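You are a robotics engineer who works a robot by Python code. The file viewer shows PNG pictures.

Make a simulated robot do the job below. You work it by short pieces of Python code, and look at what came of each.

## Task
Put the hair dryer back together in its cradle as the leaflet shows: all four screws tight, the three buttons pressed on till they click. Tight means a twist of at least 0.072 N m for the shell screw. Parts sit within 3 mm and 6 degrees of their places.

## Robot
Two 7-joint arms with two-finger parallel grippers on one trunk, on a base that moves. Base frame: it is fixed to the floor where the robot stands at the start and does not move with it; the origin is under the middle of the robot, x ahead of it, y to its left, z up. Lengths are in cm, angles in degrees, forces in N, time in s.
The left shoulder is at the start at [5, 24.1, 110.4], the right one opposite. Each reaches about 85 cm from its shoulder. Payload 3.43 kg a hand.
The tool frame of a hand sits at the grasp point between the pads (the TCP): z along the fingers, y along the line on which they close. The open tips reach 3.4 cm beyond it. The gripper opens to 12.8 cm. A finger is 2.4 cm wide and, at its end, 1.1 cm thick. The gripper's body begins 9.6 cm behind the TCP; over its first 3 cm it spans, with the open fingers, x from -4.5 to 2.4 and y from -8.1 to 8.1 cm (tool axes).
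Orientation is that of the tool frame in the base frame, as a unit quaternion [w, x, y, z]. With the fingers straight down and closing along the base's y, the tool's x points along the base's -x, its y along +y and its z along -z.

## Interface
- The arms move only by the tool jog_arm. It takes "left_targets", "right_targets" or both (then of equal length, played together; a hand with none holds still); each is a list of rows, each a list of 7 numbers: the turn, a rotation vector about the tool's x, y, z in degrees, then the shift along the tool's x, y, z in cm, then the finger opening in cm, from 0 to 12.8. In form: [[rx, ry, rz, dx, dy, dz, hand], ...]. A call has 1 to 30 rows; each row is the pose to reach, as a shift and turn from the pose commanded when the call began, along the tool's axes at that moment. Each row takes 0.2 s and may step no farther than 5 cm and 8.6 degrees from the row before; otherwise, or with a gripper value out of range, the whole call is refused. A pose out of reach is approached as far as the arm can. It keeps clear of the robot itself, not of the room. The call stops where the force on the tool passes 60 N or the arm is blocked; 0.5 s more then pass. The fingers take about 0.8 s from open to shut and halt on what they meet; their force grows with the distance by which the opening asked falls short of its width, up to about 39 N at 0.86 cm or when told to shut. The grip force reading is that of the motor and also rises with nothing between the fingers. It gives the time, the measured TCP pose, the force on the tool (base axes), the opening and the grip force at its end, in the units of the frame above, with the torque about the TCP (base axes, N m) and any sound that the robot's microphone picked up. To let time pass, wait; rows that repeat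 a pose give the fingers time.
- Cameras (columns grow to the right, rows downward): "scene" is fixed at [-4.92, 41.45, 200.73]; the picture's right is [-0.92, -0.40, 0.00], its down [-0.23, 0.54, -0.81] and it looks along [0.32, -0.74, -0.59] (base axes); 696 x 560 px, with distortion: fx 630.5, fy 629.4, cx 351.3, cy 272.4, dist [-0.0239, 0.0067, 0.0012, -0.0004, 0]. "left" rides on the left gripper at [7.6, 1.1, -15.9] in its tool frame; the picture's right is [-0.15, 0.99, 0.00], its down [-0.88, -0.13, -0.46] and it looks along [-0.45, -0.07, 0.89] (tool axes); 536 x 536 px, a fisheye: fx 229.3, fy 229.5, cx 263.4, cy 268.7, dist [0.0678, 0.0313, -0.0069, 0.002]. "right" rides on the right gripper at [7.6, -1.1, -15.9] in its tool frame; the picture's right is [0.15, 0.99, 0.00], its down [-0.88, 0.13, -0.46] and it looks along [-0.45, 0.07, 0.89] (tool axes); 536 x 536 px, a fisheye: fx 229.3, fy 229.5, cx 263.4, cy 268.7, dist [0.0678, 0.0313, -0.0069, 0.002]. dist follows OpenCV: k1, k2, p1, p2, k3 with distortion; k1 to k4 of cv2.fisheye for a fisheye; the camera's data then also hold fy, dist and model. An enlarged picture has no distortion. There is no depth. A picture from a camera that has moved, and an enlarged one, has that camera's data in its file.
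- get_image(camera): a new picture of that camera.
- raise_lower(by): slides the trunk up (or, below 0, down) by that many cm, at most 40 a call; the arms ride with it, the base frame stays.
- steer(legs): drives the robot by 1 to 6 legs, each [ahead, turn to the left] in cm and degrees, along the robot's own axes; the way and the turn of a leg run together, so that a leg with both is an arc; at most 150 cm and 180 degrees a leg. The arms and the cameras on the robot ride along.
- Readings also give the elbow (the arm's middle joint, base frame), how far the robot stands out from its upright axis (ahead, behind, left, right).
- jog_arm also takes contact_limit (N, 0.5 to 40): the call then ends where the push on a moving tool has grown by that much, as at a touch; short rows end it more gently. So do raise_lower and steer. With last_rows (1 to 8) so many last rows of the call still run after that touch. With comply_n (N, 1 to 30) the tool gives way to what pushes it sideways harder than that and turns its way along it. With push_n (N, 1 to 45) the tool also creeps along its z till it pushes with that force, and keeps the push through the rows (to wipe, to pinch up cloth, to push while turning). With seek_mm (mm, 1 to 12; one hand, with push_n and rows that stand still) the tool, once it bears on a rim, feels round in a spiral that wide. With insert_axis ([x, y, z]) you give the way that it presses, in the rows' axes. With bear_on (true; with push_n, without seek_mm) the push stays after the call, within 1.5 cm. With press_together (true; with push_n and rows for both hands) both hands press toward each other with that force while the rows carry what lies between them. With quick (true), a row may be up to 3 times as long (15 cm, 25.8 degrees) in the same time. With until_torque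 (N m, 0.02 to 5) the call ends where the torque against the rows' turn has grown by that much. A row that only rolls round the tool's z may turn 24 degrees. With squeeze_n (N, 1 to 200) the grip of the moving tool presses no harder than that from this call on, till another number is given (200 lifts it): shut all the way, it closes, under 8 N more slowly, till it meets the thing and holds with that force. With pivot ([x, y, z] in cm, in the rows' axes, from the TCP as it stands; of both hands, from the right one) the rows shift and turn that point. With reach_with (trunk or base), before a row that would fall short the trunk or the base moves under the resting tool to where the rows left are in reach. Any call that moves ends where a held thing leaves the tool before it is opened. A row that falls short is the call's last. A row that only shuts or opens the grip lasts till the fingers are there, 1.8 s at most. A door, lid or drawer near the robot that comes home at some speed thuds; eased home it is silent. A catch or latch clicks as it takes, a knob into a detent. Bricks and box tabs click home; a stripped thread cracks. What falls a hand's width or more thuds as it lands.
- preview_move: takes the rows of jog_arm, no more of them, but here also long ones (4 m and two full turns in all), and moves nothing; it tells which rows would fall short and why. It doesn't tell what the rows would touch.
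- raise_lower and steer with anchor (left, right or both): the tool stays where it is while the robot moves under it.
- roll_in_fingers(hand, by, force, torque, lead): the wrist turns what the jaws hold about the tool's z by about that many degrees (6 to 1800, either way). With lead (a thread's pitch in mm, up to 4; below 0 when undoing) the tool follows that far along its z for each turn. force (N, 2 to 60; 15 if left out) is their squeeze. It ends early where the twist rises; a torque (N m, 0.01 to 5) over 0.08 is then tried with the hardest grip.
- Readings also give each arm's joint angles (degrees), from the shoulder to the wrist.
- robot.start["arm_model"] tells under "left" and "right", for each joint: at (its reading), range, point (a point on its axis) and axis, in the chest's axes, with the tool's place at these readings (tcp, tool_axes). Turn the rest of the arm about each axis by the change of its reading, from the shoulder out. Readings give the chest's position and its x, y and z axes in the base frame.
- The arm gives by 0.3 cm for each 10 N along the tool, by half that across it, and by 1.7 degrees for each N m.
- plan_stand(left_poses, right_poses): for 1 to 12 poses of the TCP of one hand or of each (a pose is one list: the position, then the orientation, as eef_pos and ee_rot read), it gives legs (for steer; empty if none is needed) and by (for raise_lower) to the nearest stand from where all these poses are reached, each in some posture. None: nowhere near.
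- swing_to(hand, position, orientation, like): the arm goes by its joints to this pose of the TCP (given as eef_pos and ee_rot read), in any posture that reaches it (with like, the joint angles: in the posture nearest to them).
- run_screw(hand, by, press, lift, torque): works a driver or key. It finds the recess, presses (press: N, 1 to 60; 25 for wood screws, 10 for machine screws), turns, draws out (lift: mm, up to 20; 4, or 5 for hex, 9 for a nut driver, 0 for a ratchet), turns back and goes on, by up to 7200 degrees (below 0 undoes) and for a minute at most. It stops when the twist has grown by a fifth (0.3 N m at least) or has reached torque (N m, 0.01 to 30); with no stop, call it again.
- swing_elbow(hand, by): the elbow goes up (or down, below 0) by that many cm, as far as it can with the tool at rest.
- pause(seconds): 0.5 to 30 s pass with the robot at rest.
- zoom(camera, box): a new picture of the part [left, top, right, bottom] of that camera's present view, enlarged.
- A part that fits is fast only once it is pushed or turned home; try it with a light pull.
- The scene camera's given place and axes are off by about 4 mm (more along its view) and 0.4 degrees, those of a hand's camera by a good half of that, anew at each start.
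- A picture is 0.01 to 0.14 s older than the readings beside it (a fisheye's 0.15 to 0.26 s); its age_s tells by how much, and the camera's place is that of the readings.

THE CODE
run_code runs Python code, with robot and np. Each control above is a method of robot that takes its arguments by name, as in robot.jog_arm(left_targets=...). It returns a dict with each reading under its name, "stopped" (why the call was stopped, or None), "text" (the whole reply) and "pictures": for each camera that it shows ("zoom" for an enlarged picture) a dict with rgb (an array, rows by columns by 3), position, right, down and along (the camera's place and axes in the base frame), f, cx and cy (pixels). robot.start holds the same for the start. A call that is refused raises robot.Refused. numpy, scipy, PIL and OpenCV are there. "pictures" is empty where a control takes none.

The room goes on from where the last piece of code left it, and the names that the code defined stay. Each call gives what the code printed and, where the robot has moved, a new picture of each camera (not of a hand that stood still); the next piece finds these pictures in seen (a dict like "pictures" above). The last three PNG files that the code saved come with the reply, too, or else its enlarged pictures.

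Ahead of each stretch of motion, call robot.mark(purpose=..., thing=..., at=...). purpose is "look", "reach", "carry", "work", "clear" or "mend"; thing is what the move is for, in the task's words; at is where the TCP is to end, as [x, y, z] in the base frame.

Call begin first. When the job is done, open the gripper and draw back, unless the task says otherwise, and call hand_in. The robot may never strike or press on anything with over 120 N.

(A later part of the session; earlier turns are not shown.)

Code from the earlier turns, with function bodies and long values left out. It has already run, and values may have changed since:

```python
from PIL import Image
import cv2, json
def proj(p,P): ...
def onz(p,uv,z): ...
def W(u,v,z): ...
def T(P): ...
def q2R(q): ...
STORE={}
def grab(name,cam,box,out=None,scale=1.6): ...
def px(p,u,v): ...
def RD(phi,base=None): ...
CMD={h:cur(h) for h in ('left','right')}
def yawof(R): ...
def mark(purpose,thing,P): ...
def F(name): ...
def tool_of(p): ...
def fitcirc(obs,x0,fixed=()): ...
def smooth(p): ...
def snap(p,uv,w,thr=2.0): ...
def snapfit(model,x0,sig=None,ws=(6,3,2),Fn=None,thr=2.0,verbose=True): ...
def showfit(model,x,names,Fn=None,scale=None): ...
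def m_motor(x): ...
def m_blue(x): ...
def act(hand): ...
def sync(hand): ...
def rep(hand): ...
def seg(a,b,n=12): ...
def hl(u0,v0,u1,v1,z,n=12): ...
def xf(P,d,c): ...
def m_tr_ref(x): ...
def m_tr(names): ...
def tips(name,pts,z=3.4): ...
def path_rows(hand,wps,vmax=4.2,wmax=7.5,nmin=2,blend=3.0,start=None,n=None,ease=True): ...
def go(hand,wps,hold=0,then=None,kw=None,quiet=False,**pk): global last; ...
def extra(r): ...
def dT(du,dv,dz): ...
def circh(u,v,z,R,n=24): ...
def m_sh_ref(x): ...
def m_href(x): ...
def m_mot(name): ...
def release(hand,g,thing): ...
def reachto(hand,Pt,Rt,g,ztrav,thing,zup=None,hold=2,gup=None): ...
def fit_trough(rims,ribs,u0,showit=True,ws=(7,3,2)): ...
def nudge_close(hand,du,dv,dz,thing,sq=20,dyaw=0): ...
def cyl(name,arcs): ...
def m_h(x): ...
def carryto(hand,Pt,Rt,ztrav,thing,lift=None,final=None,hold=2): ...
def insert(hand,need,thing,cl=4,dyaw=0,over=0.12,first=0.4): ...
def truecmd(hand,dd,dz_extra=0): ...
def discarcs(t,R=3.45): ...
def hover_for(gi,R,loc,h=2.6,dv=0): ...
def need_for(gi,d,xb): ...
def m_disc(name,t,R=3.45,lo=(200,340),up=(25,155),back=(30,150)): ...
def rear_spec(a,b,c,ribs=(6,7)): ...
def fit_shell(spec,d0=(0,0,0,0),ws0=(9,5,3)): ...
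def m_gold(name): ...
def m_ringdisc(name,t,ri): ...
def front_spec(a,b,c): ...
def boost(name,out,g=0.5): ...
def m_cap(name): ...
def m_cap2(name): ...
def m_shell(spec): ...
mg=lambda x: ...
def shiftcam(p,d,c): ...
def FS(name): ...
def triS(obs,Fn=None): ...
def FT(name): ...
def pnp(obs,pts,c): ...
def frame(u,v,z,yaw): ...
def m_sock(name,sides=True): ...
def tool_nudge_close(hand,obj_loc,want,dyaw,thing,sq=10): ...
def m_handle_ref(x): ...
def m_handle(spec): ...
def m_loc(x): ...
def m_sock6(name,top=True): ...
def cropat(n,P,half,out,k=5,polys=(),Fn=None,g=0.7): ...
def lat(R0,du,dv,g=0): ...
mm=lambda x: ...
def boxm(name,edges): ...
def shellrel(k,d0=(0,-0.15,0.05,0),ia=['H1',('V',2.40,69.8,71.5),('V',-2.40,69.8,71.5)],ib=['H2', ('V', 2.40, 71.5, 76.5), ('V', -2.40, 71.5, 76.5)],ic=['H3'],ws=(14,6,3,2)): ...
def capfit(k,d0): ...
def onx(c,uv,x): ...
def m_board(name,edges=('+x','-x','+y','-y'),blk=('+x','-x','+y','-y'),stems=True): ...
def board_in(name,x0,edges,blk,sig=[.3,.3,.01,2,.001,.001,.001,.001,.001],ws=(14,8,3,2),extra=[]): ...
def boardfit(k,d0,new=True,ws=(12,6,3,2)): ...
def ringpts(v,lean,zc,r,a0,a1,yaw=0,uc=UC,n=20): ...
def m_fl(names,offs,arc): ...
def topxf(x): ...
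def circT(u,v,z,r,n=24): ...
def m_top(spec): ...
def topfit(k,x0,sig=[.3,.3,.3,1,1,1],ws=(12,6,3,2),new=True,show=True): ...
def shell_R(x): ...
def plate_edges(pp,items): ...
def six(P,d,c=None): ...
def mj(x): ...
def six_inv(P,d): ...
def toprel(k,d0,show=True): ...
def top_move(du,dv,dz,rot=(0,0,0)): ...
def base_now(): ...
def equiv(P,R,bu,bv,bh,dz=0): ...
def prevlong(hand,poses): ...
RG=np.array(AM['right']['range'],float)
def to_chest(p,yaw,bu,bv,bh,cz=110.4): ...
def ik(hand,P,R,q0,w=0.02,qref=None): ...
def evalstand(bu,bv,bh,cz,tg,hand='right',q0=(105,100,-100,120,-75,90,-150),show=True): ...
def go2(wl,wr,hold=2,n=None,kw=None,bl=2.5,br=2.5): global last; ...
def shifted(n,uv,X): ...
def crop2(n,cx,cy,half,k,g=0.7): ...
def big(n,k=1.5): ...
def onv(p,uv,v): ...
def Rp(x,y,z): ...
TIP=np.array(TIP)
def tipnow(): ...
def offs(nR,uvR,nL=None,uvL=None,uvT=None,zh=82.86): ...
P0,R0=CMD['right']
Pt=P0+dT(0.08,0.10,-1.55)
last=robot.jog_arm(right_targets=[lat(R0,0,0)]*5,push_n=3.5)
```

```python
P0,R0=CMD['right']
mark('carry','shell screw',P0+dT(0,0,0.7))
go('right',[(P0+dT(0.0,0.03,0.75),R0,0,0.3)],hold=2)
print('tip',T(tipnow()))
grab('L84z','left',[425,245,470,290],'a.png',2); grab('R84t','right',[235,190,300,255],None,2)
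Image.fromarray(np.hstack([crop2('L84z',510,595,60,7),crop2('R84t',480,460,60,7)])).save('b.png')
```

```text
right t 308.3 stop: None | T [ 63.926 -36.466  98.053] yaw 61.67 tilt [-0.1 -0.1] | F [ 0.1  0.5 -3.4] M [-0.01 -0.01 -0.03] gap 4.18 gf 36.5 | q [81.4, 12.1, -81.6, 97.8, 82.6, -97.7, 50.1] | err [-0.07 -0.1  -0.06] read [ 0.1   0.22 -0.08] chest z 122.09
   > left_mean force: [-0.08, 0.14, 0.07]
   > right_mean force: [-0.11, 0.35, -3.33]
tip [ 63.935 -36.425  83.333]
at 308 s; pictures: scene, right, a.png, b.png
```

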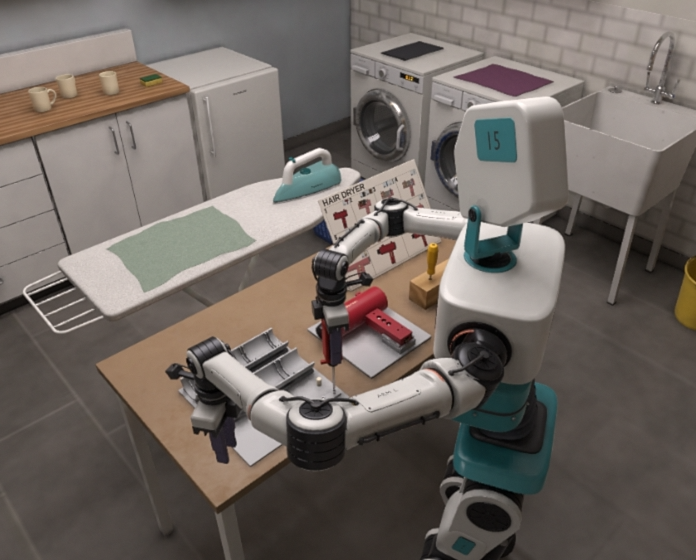

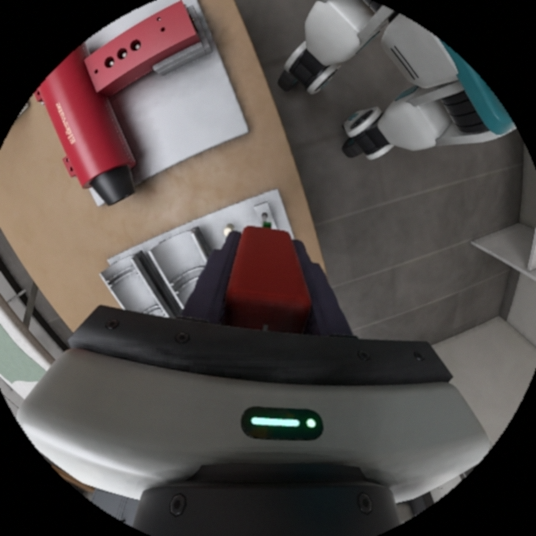

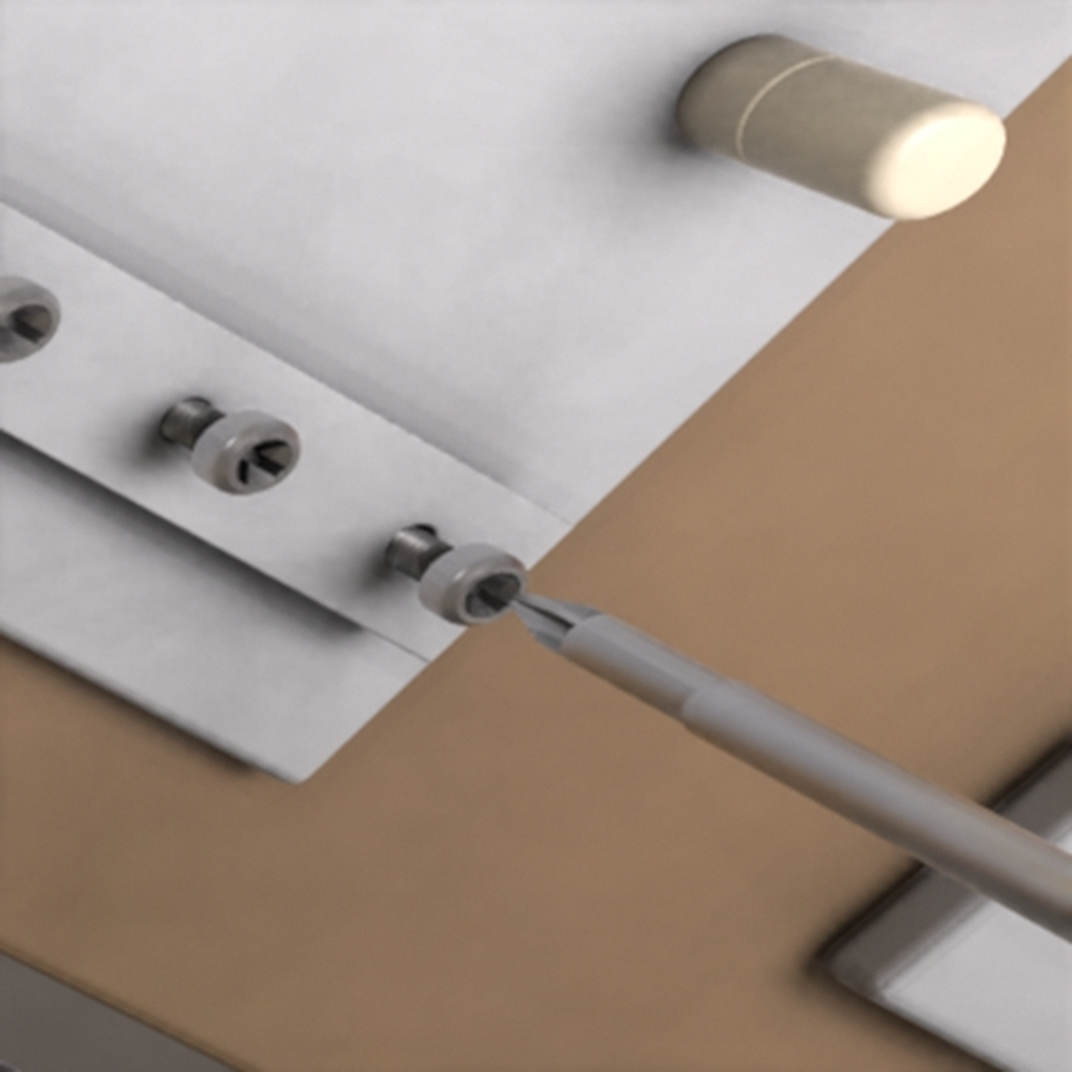

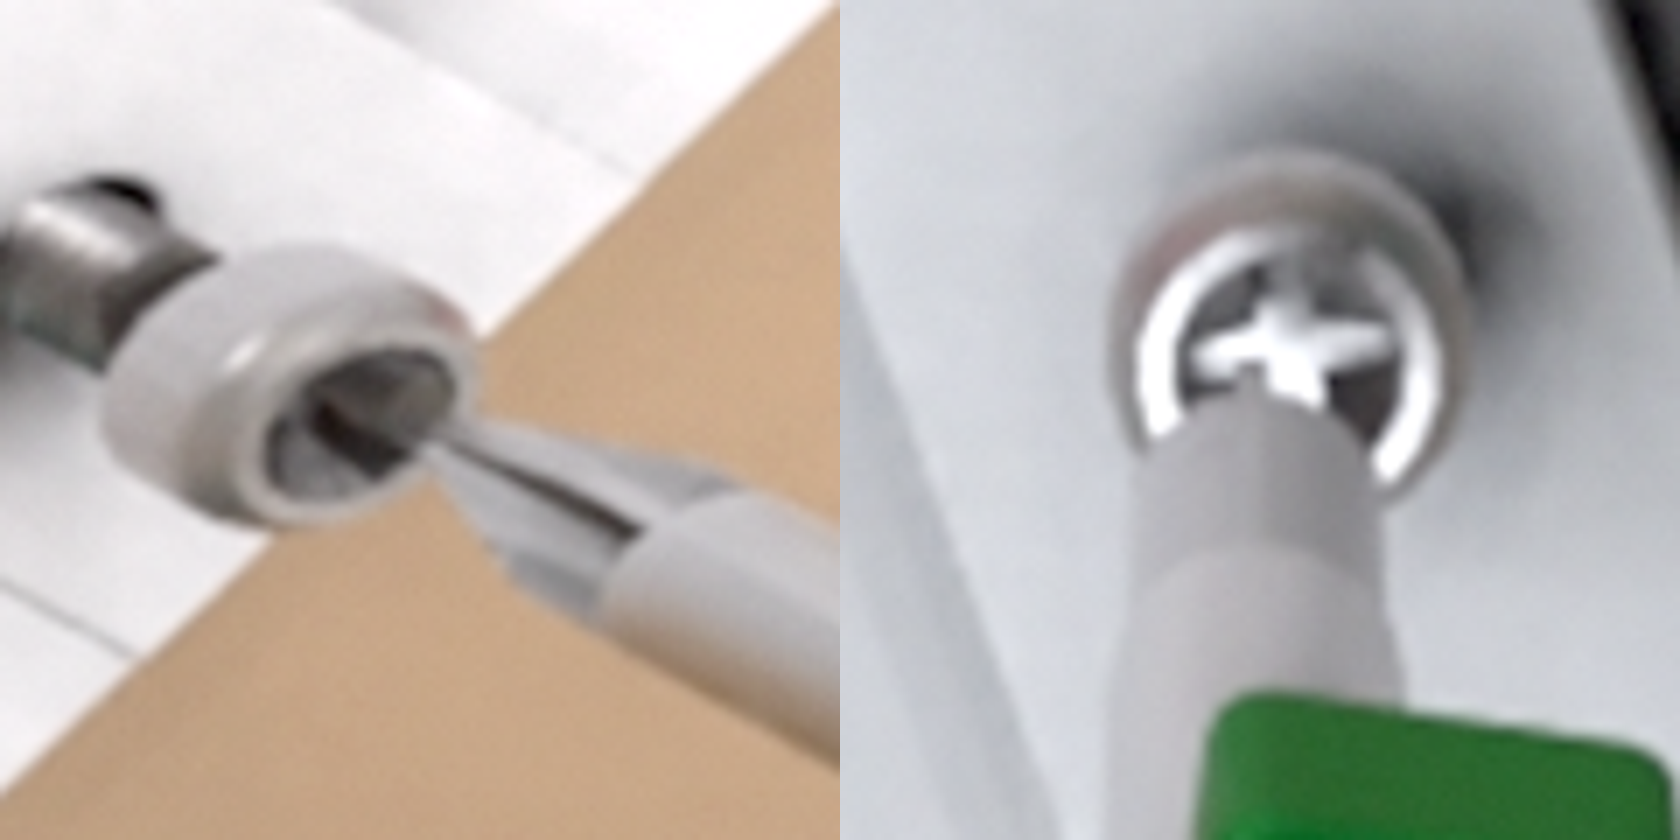

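```python
Image.fromarray(np.hstack([big('L2fa'),big('L2fb')])).save('a.png')
Image.fromarray(np.hstack([big('L2fc'),big('R2fa')])).save('b.png')
Image.fromarray(np.hstack([big('R2fb'),big('R2fc')])).save('c.png')
```

```text
at 308 s; pictures: a.png, b.png, c.png
```

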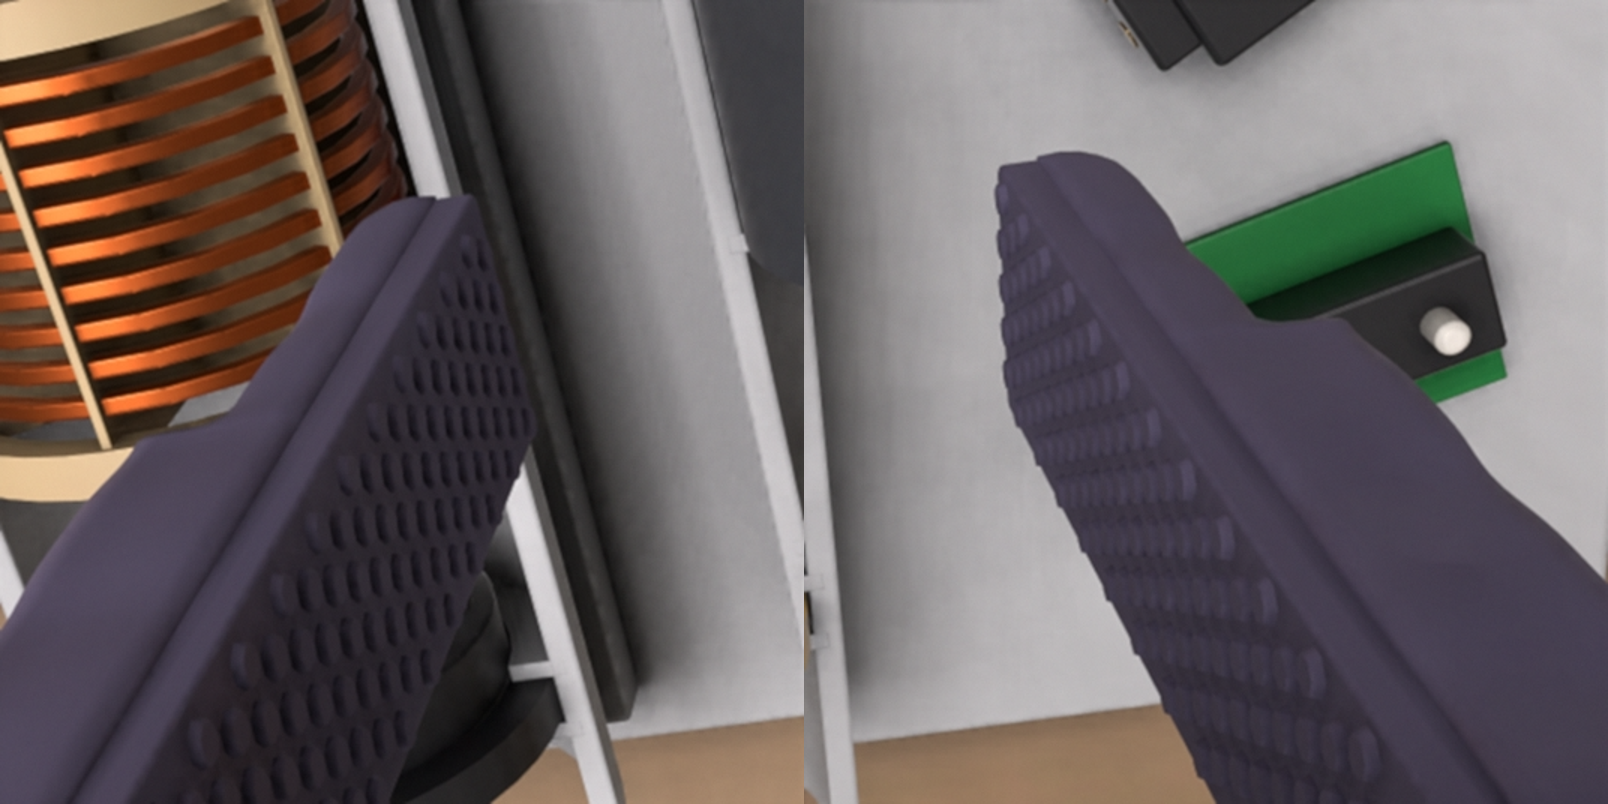

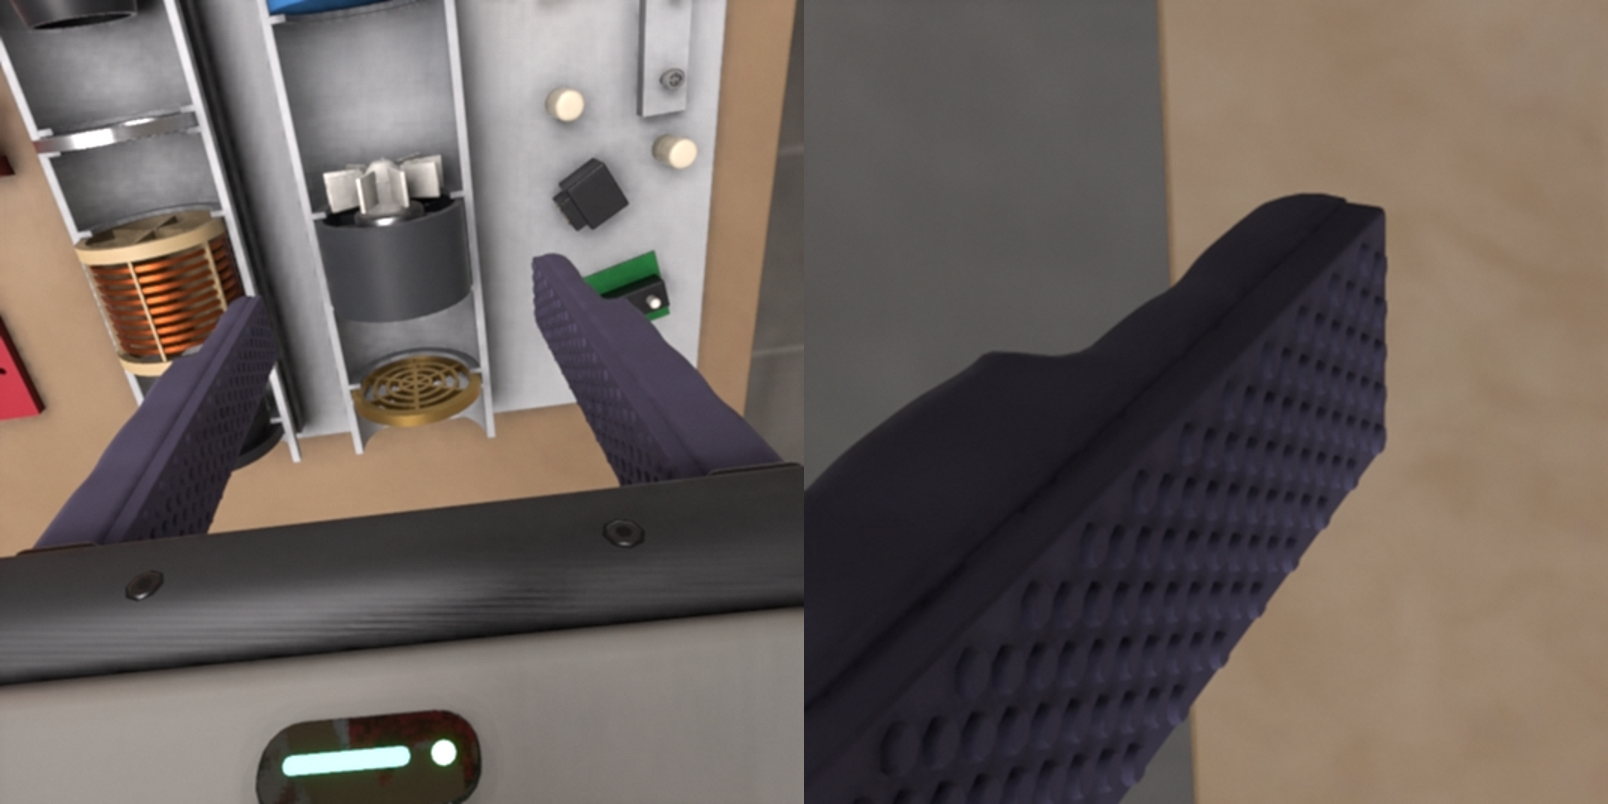

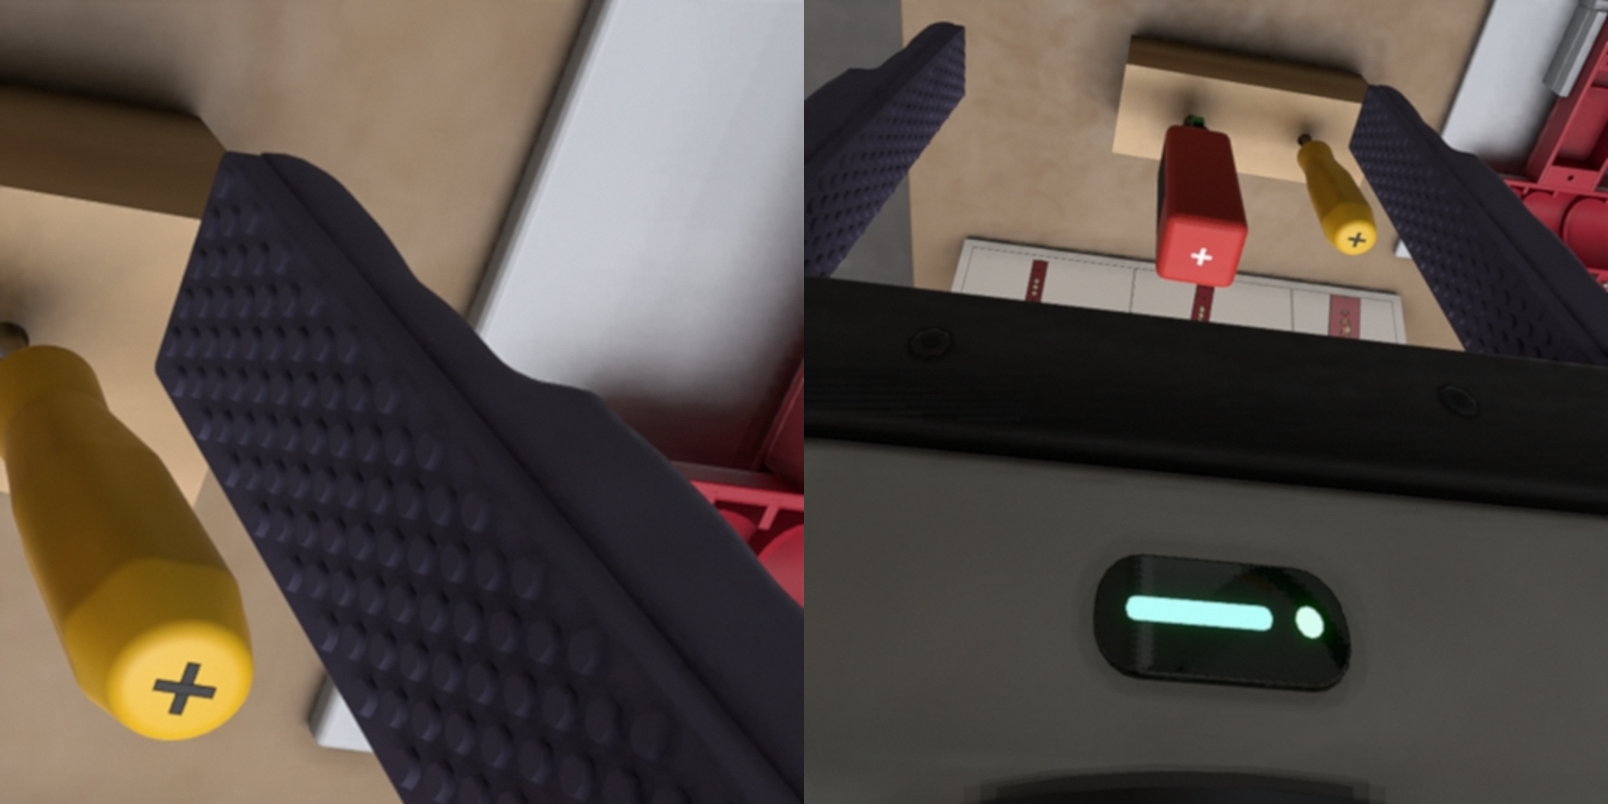

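```python
Image.fromarray(np.hstack([big('S65leaf'),big('S2leaf9')])).save('a.png')
grab('S85leaf','scene',[375,180,445,250],'b.png',1.5)
```

```text
at 308 s; pictures: b.png
```

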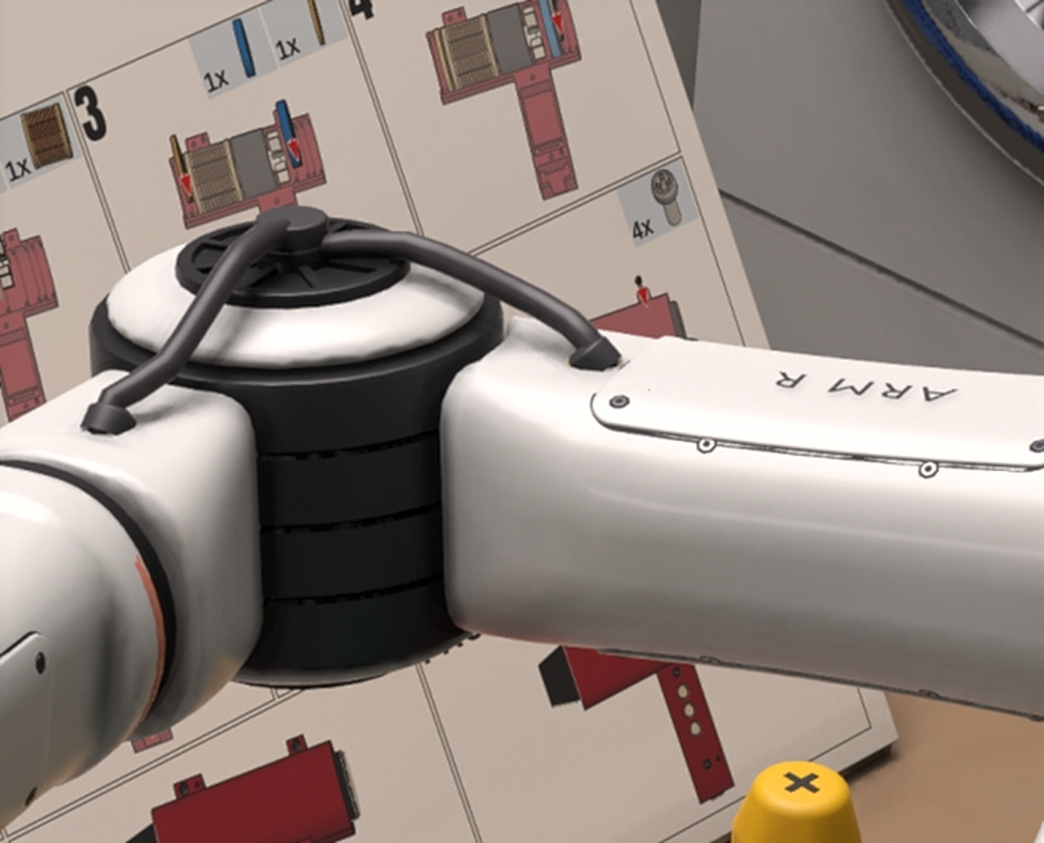

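```python
print(base_now()); print(RG)
print({k:(v['range'] if isinstance(v,dict) and 'range' in v else None) for k,v in robot.start['arm_model']['left'].items()} if isinstance(robot.start['arm_model']['left'],dict) else robot.start['arm_model']['left'])
print(last['left_joint angles'],last['right_joint angles'])
print([ (n, T(STORE[n]['tcp']).round(1), round(yawof(STORE[n]['R']))) for n in ['L39a','L42a','L47a','L50a','L55a','L57a','L62a','L64a']])
```

```text
(array([  4.15, -62.29,   0.  ]), 3.8)
[[ -66.  170.]
 [ -23.  147.]
 [-147.  147.]
 [   2.  144.]
 [-164.  164.]
 [-115.  115.]
 [-172.  172.]]
{'at': None, 'range': None, 'point': None, 'axis': None, 'slides': None, 'tcp': None, 'tool_axes': None}
[107.1, 55.3, -115.0, 88.2, -79.3, 79.6, 37.2] [81.4, 12.1, -81.6, 97.8, 82.6, -97.7, 50.1]
[('L39a', array([ 65.1, -62.2,  89.6]), 180), ('L42a', array([ 64.8, -62.3,  89.5]), 180), ('L47a', array([ 69. , -62.1,  89.2]), 179), ('L50a', array([ 68.4, -62.3,  88.6]), 180), ('L55a', array([ 72.2, -62.2,  89.3]), 180), ('L57a', array([ 72.3, -62. ,  87.4]), 180), ('L62a', array([ 75.2, -62.3,  90.6]), 180), ('L64a', array([ 75.4, -62.1,  88.8]), 180)]
at 308 s; pictures: none, as the robot has not moved
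```

```python
HH={'H1':(66.647,-62.064),'H2':(76.162,-62.068),'H3':(85.666,-65.267),'H4':(85.66,-53.255)}
tl=[('sA',(63.83,-36.16,85.6),180),('sD',(63.83,-25.4,85.6),180),('b3',(63.4,-22.1,85.6),180)]+[(k,(v[0],v[1],90),180) for k,v in HH.items()]+[('H3up',(85.66,-65.3,95),180),('B3',(70.3,-62.07,89.5),180)]
tr_=[(k,(v[0],v[1],102),0) for k,v in HH.items()]+[('H4up',(85.66,-53.3,106),0),('park',(64,-86,102),0),('drv',(74.7,-93.3,95.6),0),('drvup',(74.7,-93.3,104.5),0)]
for h in (17,10,2):
    print('LEFT'); evalstand(28.74,-55.42,h,122.1,tl,hand='left',q0=last['left_joint angles'])
    print('RIGHT'); evalstand(28.74,-55.42,h,122.1,tr_,hand='right',q0=last['right_joint angles'])
```

```text
LEFT
stand 28.74 -55.42 17 122.1
  sA     [  89.   25. -113.  106.  -98.   68.   66.] err 0.00 margin 34 tcp [ 39.   8. -36.] elbow [34. 35. -1.]
  sD     [  88.   41. -112.  106.  -98.   68.   50.] err 0.00 margin 35 tcp [ 42.  18. -36.] elbow [29. 43. -2.]
  b3     [  88.   46. -112.  106.  -98.   68.   44.] err 0.00 margin 35 tcp [ 43.  22. -36.] elbow [28. 45. -1.]
  H1     [  90.  -20. -106.   73.  -85.   75.   75.] err 0.00 margin 3 tcp [ 34. -17. -32.] elbow [33. 12. -1.]
  H2     [  77.  -23.  -90.   50. -102.   85.   56.] err 2.26 margin 0 tcp [ 43. -20. -32.] elbow [32. 10. -6.]
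  H3     [  79.  -23.  -90.   42. -100.   82.   49.] err 10.28 margin 0 tcp [ 52. -26. -32.] elbow [32. 10. -5.]
  H4     [ 80. -23. -90.  28. -98.  83.  34.] err 3.45 margin 0 tcp [ 55. -15. -32.] elbow [32. 10. -5.]
  H3up   [ 86. -23. -90.  43. -94.  84.  49.] err 10.01 margin 0 tcp [ 52. -26. -27.] elbow [33. 10. -2.]
  B3     [  87.  -23. -105.   61.  -86.   76.   67.] err 0.00 margin 0 tcp [ 38. -19. -33.] elbow [33. 10. -2.]
RIGHT
stand 28.74 -55.42 17 122.1
  H1     [ 106.   49. -100.  128.   99.  -85.   95.] err 0.00 margin 16 tcp [ 34. -17. -20.] elbow [ 26. -46.   6.]
  H2     [ 104.   47. -101.  109.   99.  -86.   78.] err 0.00 margin 29 tcp [ 43. -20. -20.] elbow [ 27. -45.   5.]
  H3     [ 102.   45. -102.   88.   99.  -87.   59.] err 0.00 margin 28 tcp [ 52. -26. -20.] elbow [ 28. -45.   5.]
  H4     [ 101.   25. -102.   74.  102.  -86.   65.] err 0.00 margin 29 tcp [ 55. -15. -20.] elbow [ 33. -35.   5.]
  H4up   [ 105.   25. -101.   73.  104.  -90.   64.] err 0.00 margin 25 tcp [ 55. -15. -16.] elbow [ 33. -35.   7.]
  park   [ 107.  105.  -96.  139.   95. -100.   51.] err 0.00 margin 5 tcp [ 25. -40. -20.] elbow [ -1. -55.  -2.]
  drv    [ 100.   97. -105.  111.   87.  -86.   31.] err 0.00 margin 29 tcp [ 33. -50. -26.] elbow [  3. -55.  -1.]
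  drvup  [ 108.   96.  -95.  110.   93. -102.   32.] err 0.00 margin 13 tcp [ 33. -50. -18.] elbow [  4. -55.  -1.]
LEFT
stand 28.74 -55.42 10 122.1
  sA     [  88.   34. -113.  113. -101.   69.   71.] err 0.00 margin 31 tcp [ 38.  13. -36.] elbow [32. 40. -2.]
  sD     [  88.   52. -112.  113. -101.   68.   53.] err 0.00 margin 31 tcp [ 40.  23. -36.] elbow [26. 47. -2.]
  b3     [  88.   57. -112.  112. -101.   68.   47.] err 0.00 margin 32 tcp [ 40.  27. -36.] elbow [23. 49. -1.]
  H1     [  92.  -13. -108.   80.  -84.   72.   81.] err 0.00 margin 10 tcp [ 36. -13. -32.] elbow [35. 16.  1.]
  H2     [  87.  -19. -106.   51.  -83.   77.   60.] err 0.00 margin 4 tcp [ 46. -15. -32.] elbow [34. 12. -2.]
  H3     [ 80. -23. -90.  34. -98.  82.  47.] err 6.59 margin 0 tcp [ 54. -20. -32.] elbow [32. 10. -5.]
  H4     [ 81. -23. -91.  17. -95.  83.  31.] err 0.16 margin 0 tcp [ 56.  -8. -32.] elbow [32. 10. -4.]
  H3up   [ 86. -23. -90.  35. -94.  85.  48.] err 6.27 margin 0 tcp [ 54. -20. -27.] elbow [33. 10. -2.]
  B3     [  90.  -14. -108.   70.  -84.   73.   74.] err 0.00 margin 9 tcp [ 40. -14. -33.] elbow [35. 15. -1.]
RIGHT
stand 28.74 -55.42 10 122.1
  H1     [ 105.   39. -100.  122.  100.  -84.   91.] err 0.00 margin 22 tcp [ 36. -13. -20.] elbow [ 29. -42.   6.]
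  H2     [ 104.   36. -101.  101.  100.  -85.   74.] err 0.00 margin 30 tcp [ 46. -15. -20.] elbow [ 31. -41.   6.]
  H3     [ 102.   33. -102.   79.  101.  -86.   55.] err 0.00 margin 29 tcp [ 54. -20. -20.] elbow [ 32. -39.   5.]
  H4     [ 101.   13. -102.   63.  104.  -86.   59.] err 0.00 margin 29 tcp [ 56.  -8. -20.] elbow [ 35. -29.   5.]
  H4up   [ 104.   12. -101.   62.  106.  -90.   58.] err 0.00 margin 25 tcp [ 56.  -8. -16.] elbow [ 35. -29.   7.]
  park   [106.  91. -98. 134.  95. -96.  53.] err 0.00 margin 10 tcp [ 29. -36. -20.] elbow [  6. -55.   0.]
  drv    [  99.   84. -105.  106.   89.  -84.   32.] err 0.00 margin 31 tcp [ 39. -45. -26.] elbow [ 10. -55.   0.]
  drvup  [108.  83. -98. 105.  94. -98.  32.] err 0.00 margin 17 tcp [ 39. -45. -18.] elbow [ 10. -55.   1.]
LEFT
stand 28.74 -55.42 2 122.1
  sA     [  87.   45. -114.  120. -105.   69.   76.] err 0.00 margin 24 tcp [ 36.  18. -36.] elbow [28. 45. -2.]
  sD     [  87.   65. -113.  120. -104.   69.   56.] err 0.00 margin 24 tcp [ 36.  29. -36.] elbow [20. 51. -1.]
  b3     [  88.   70. -113.  119. -104.   68.   50.] err 0.00 margin 25 tcp [ 36.  32. -36.] elbow [17. 53. -1.]
  H1     [  94.   -3. -109.   88.  -86.   71.   88.] err 0.00 margin 20 tcp [ 38.  -8. -32.] elbow [36. 20.  1.]
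  H2     [  90.   -7. -108.   64.  -82.   74.   68.] err 0.00 margin 16 tcp [ 47.  -8. -32.] elbow [36. 18. -1.]
  H3     [ 81. -23. -90.  23. -97.  82.  44.] err 2.63 margin 0 tcp [ 57. -12. -32.] elbow [32. 10. -5.]
  H4     [  87.   -3. -106.   45.  -80.   77.   46.] err 0.00 margin 20 tcp [ 57.   0. -32.] elbow [36. 21. -2.]
  H3up   [ 86. -23. -90.  23. -93.  86.  45.] err 2.25 margin 0 tcp [ 57. -12. -27.] elbow [33. 10. -2.]
  B3     [  92.   -4. -109.   80.  -84.   71.   81.] err 0.00 margin 19 tcp [ 41.  -8. -33.] elbow [36. 20.  0.]
RIGHT
stand 28.74 -55.42 2 122.1
  H1     [ 105.   29. -100.  114.  101.  -82.   85.] err 0.00 margin 30 tcp [ 38.  -8. -20.] elbow [ 32. -37.   7.]
  H2     [ 103.   24. -101.   92.  102.  -84.   68.] err 0.00 margin 31 tcp [ 47.  -8. -20.] elbow [ 33. -35.   6.]
  H3     [ 101.   19. -102.   67.  103.  -86.   49.] err 0.00 margin 29 tcp [ 57. -12. -20.] elbow [ 35. -32.   5.]
  H4     [  99.   -2. -102.   47.  105.  -87.   50.] err 0.00 margin 21 tcp [ 57.   0. -20.] elbow [ 36. -21.   5.]
  H4up   [ 103.   -3. -101.   45.  107.  -91.   49.] err 0.00 margin 20 tcp [ 57.   0. -16.] elbow [ 35. -21.   6.]
  park   [ 106.   77. -100.  128.   96.  -92.   53.] err 0.00 margin 16 tcp [ 34. -32. -20.] elbow [ 14. -54.   2.]
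  drv    [  98.   69. -105.   99.   92.  -82.   32.] err 0.00 margin 33 tcp [ 45. -39. -26.] elbow [ 18. -52.   1.]
  drvup  [ 106.   69. -100.   98.   97.  -95.   31.] err 0.00 margin 20 tcp [ 45. -39. -18.] elbow [ 18. -52.   3.]
at 308 s; pictures: none, as the robot has not moved
```

```python
for bu,bv,h,cz in ((28.74,-55.42,-8,122.1),(28.74,-55.42,-13,122.1),(32.6,-54.6,-8,122.1)):
    print('LEFT'); evalstand(bu,bv,h,cz,tl,hand='left',q0=last['left_joint angles'])
    print('RIGHT'); evalstand(bu,bv,h,cz,tr_,hand='right',q0=last['right_joint angles'])
print(T(np.array(robot.start['chest position'])),robot.start['stands out'],robot.start['robot x, y, heading'])
```

```text
LEFT
stand 28.74 -55.42 -8 122.1
  sA     [  86.   60. -115.  129. -110.   70.   81.] err 0.00 margin 15 tcp [ 32.  24. -36.] elbow [22. 50. -2.]
  sD     [  87.   82. -115.  128. -109.   68.   58.] err 0.00 margin 16 tcp [ 31.  35. -36.] elbow [11. 55. -1.]
  b3     [  87.   88. -115.  126. -108.   68.   50.] err 0.00 margin 18 tcp [ 30.  38. -36.] elbow [ 8. 55. -1.]
  H1     [  94.    9. -109.   98.  -89.   71.   97.] err 0.00 margin 32 tcp [ 38.  -1. -32.] elbow [36. 27.  1.]
  H2     [  92.    7. -108.   78.  -84.   73.   78.] err 0.00 margin 30 tcp [ 48.   0. -32.] elbow [36. 26.  0.]
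  H3     [  86.   -9. -105.   35.  -80.   78.   52.] err 0.00 margin 14 tcp [ 58.  -2. -32.] elbow [35. 17. -3.]
  H4     [  90.   15. -107.   65.  -83.   74.   57.] err 0.00 margin 38 tcp [ 56.  10. -32.] elbow [35. 30. -1.]
  H3up   [  91.   -8. -104.   39.  -78.   82.   53.] err 0.00 margin 15 tcp [ 58.  -2. -27.] elbow [35. 18.  0.]
  B3     [  93.    9. -109.   91.  -88.   71.   90.] err 0.00 margin 32 tcp [ 42.  -1. -33.] elbow [36. 27.  1.]
RIGHT
stand 28.74 -55.42 -8 122.1
  H1     [ 105.   16. -100.  104.  103.  -81.   78.] err 0.00 margin 34 tcp [ 38.  -1. -20.] elbow [ 34. -31.   8.]
  H2     [ 103.    9. -102.   80.  104.  -83.   61.] err 0.00 margin 32 tcp [ 48.   0. -20.] elbow [ 35. -27.   7.]
  H3     [  99.    0. -102.   48.  105.  -87.   38.] err 0.00 margin 23 tcp [ 58.  -2. -20.] elbow [ 36. -22.   5.]
  H4     [ 94. -23. -90.  22.  93. -92.  37.] err 0.82 margin 0 tcp [ 56.  10. -20.] elbow [ 33. -10.   2.]
  H4up   [ 98. -23. -90.  21.  96. -96.  36.] err 1.10 margin 0 tcp [ 56.  10. -16.] elbow [ 32. -10.   4.]
  park   [ 105.   60. -101.  119.   98.  -88.   51.] err 0.00 margin 25 tcp [ 39. -25. -20.] elbow [ 22. -50.   4.]
  drv    [  97.   51. -105.   89.   95.  -80.   28.] err 0.00 margin 35 tcp [ 51. -31. -26.] elbow [ 26. -47.   2.]
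  drvup  [ 105.   51. -101.   88.   99.  -91.   28.] err 0.00 margin 24 tcp [ 51. -31. -18.] elbow [ 25. -47.   5.]
LEFT
stand 28.74 -55.42 -13 122.1
  sA     [  86.   68. -116.  133. -112.   70.   82.] err 0.00 margin 11 tcp [ 30.  27. -36.] elbow [18. 52. -2.]
  sD     [  87.   90. -116.  131. -111.   68.   58.] err 0.00 margin 13 tcp [ 27.  37. -36.] elbow [ 6. 55. -1.]
  b3     [  87.   97. -117.  129. -109.   68.   50.] err 0.00 margin 15 tcp [ 26.  40. -36.] elbow [ 3. 55. -1.]
  H1     [  94.   15. -110.  103.  -91.   71.  101.] err 0.00 margin 37 tcp [ 38.   2. -32.] elbow [35. 30.  1.]
  H2     [  92.   15. -108.   84.  -86.   72.   82.] err 0.00 margin 38 tcp [ 48.   4. -32.] elbow [35. 30.  0.]
  H3     [  88.    1. -106.   48.  -80.   76.   59.] err 0.00 margin 24 tcp [ 58.   3. -32.] elbow [36. 23. -2.]
  H4     [  91.   24. -108.   73.  -84.   74.   61.] err 0.00 margin 39 tcp [ 55.  15. -32.] elbow [34. 35. -0.]
  H3up   [  93.    3. -105.   51.  -78.   80.   60.] err 0.00 margin 26 tcp [ 58.   3. -27.] elbow [36. 24.  1.]
  B3     [  93.   15. -109.   97.  -90.   71.   94.] err 0.00 margin 38 tcp [ 42.   3. -33.] elbow [35. 31.  1.]
RIGHT
stand 28.74 -55.42 -13 122.1
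  H1     [ 105.   10. -100.   99.  104.  -81.   74.] err 0.00 margin 33 tcp [ 38.   2. -20.] elbow [ 35. -27.   8.]
  H2     [ 103.    2. -101.   73.  105.  -83.   56.] err 0.00 margin 25 tcp [ 48.   4. -20.] elbow [ 35. -23.   6.]
  H3     [  98.  -11. -102.   34.  105.  -89.   31.] err 0.00 margin 12 tcp [ 58.   3. -20.] elbow [ 35. -16.   4.]
  H4     [ 94. -23. -90.  29.  93. -91.  39.] err 3.25 margin 0 tcp [ 55.  15. -20.] elbow [ 33. -10.   2.]
  H4up   [ 99. -23. -90.  28.  97. -94.  39.] err 3.50 margin 0 tcp [ 55.  15. -16.] elbow [ 32. -10.   4.]
  park   [ 104.   52. -101.  114.   98.  -87.   48.] err 0.00 margin 28 tcp [ 41. -22. -20.] elbow [ 25. -47.   5.]
  drv    [  96.   43. -105.   83.   96.  -80.   26.] err 0.00 margin 35 tcp [ 53. -27. -26.] elbow [ 29. -44.   2.]
  drvup  [ 104.   43. -101.   82.  101.  -90.   25.] err 0.00 margin 25 tcp [ 53. -27. -18.] elbow [ 29. -44.   6.]
LEFT
stand 32.6 -54.6 -8 122.1
  sA     [  85.   60. -116.  136. -115.   71.   88.] err 0.00 margin 8 tcp [ 28.  23. -36.] elbow [22. 50. -2.]
  sD     [  85.   85. -117.  135. -114.   69.   63.] err 0.00 margin 9 tcp [ 27.  33. -36.] elbow [ 9. 55. -1.]
  b3     [  86.   92. -117.  134. -113.   68.   54.] err 0.00 margin 10 tcp [ 26.  36. -36.] elbow [ 6. 55. -1.]
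  H1     [  94.    6. -110.  103.  -90.   70.  105.] err 0.00 margin 29 tcp [ 35.  -3. -32.] elbow [36. 26.  2.]
  H2     [  93.    7. -109.   86.  -86.   72.   85.] err 0.00 margin 30 tcp [ 44.  -1. -32.] elbow [36. 26.  1.]
  H3     [  88.   -5. -107.   51.  -81.   76.   63.] err 0.00 margin 18 tcp [ 54.  -3. -32.] elbow [36. 20. -2.]
  H4     [  91.   18. -108.   76.  -85.   73.   65.] err 0.00 margin 39 tcp [ 52.   9. -32.] elbow [35. 32. -0.]
  H3up   [  93.   -4. -105.   54.  -78.   80.   64.] err 0.00 margin 19 tcp [ 54.  -3. -27.] elbow [36. 20.  1.]
  B3     [  93.    7. -110.   97.  -89.   70.   97.] err 0.00 margin 30 tcp [ 38.  -2. -33.] elbow [36. 26.  1.]
RIGHT
stand 32.6 -54.6 -8 122.1
  H1     [106.  19. -99. 113. 102. -81.  84.] err 0.00 margin 31 tcp [ 35.  -3. -20.] elbow [ 34. -32.   8.]
  H2     [ 104.   14. -101.   91.  103.  -82.   67.] err 0.00 margin 33 tcp [ 44.  -1. -20.] elbow [ 35. -30.   7.]
  H3     [ 101.    8. -102.   66.  104.  -85.   47.] err 0.00 margin 30 tcp [ 54.  -3. -20.] elbow [ 35. -27.   6.]
  H4     [ 100.  -13. -102.   46.  106.  -87.   49.] err 0.00 margin 10 tcp [ 52.   9. -20.] elbow [ 34. -15.   5.]
  H4up   [ 103.  -13. -100.   44.  109.  -91.   48.] err 0.00 margin 10 tcp [ 52.   9. -16.] elbow [ 34. -15.   7.]
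  park   [ 105.   66. -100.  127.   97.  -90.   52.] err 0.00 margin 17 tcp [ 35. -27. -20.] elbow [ 19. -52.   3.]
  drv    [  98.   58. -105.   98.   93.  -81.   31.] err 0.00 margin 34 tcp [ 47. -32. -26.] elbow [ 23. -50.   2.]
  drvup  [ 106.   58. -100.   97.   99.  -92.   30.] err 0.00 margin 23 tcp [ 47. -32. -18.] elbow [ 22. -49.   5.]
[  0.015  -0.059 110.35 ] [48.4, 28.0, 29.3, 57.3] [0.06, 0.09, -0.1]
at 308 s; pictures: none, as the robot has not moved
```

```python
P0,R0=CMD['right']
Pt=P0+dT(0,0,8.5)
mark('clear','electric driver',Pt)
go('right',[(P0+dT(0,0,1.5),R0,0,2.0),(Pt,RD(45),0)],hold=0)
mark('reach','shell screw',W(63.83,-36.16,88))
last=robot.steer(legs=[[4.0,-33.4]])
extra(last); sync('left'); sync('right'); rep('left'); rep('right')
b,h=base_now(); print('base',T(b),h+23.6)
```

```text
right t 309.8 stop: None | T [ 64.058 -36.396 106.432] yaw 45.09 tilt [-0.12  0.02] | F [ 0.4 -0.  -3.2] M [-0.    0.01 -0.02] gap 4.18 gf 36.7 | q [95.0, 12.0, -81.3, 96.0, 96.0, -99.1, 67.0] | err [ 0.06 -0.03 -0.18] read [-0.1  -0.02 -0.1 ] chest z 121.96
left t 311.9 stop: None | T [ 86.046 -24.801  98.464] yaw 181.31 tilt [-0.23 -0.43] | F [-0.7  0.3  0.9] M [ 0.   -0.01  0.  ] gap 3.03 gf 0.1 | q [107.4, 55.3, -115.0, 88.2, -79.2, 79.8, 37.2] | err [0. 0. 0.] read [-0.16 -0.   -0.22] chest z 121.85
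right t 311.9 stop: None | T [ 72.403 -58.434 106.311] yaw 11.77 tilt [-0.02  0.07] | F [ 0.4 -0.1 -3.6] M [-0.03  0.03 -0.01] gap 4.18 gf 37.4 | q [94.9, 12.0, -81.3, 96.0, 95.9, -99.1, 66.8] | err [0. 0. 0.] read [0.09 0.21 0.09] chest z 121.85
base [ 32.704 -54.724   0.   ] -6.199999999999999
at 312 s; pictures: scene, right, left
```

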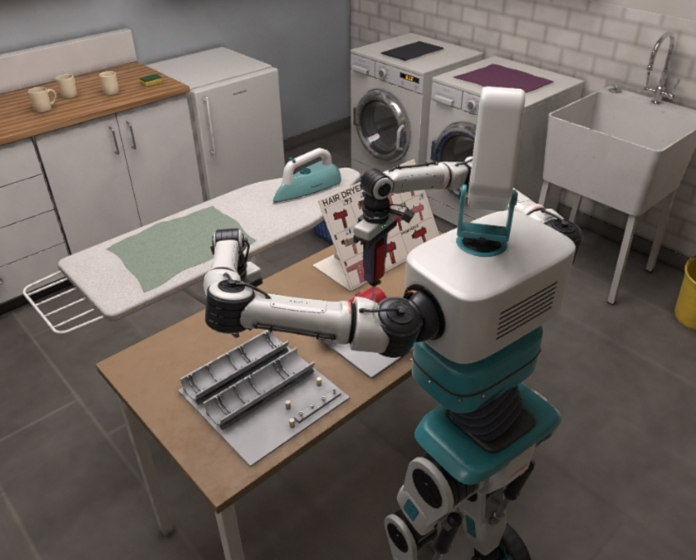

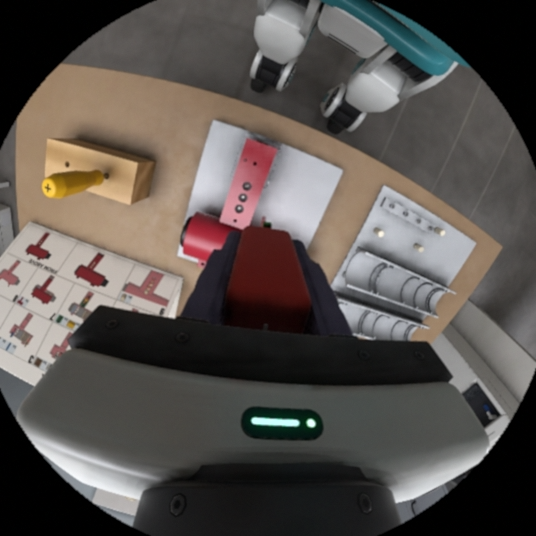

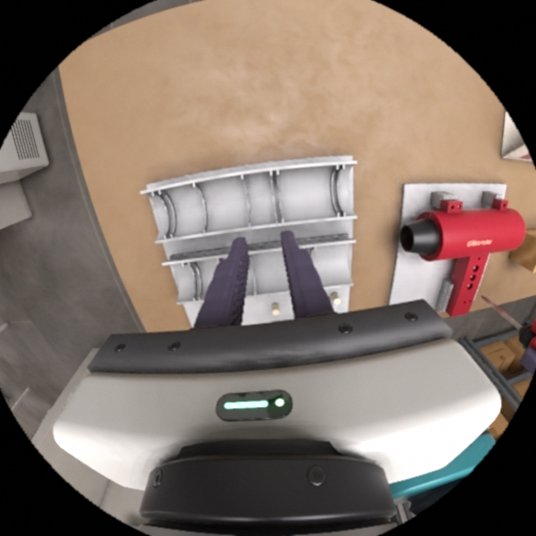

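```python
def dots(n,pts,out,k=2,r=0.28):
    p=F(n); im=Image.fromarray(STORE[n]['rgb']).resize((536*k,536*k),Image.BICUBIC); im=np.array(im)
    for q in pts:
        rr=q[3] if len(q)>3 else r
        c=np.array([W(q[0]+rr*np.cos(t),q[1]+rr*np.sin(t),q[2]) for t in np.linspace(0,2*np.pi,17)])
        for x,y in (proj(p,c)+0.5)*k-0.5: cv2.circle(im,(int(round(x)),int(round(y))),1,(0,255,0),-1)
    Image.fromarray(im).save(out)
grab('R86h','right',[205,135,295,225],None,2); grab('R86s','right',[370,175,460,265],None,2); grab('L86h','left',[430,170,520,260],None,2)
holes=[(v[0],v[1],85.93) for v in HH.values()]+[(u,-62.066,85.93,0.715) for u in (74.1,72.2,70.3)]
SS={'A':(63.83,-36.16),'B':(63.83,-32.54),'C':(63.85,-28.96),'D':(63.84,-25.37)}
dots('R86h',holes,'a.png'); dots('R86s',[(v[0],v[1],82.86,0.3) for v in SS.values()],'b.png'); dots('L86h',holes,'c.png')
```

```text
at 312 s; pictures: a.png, b.png, c.png
```

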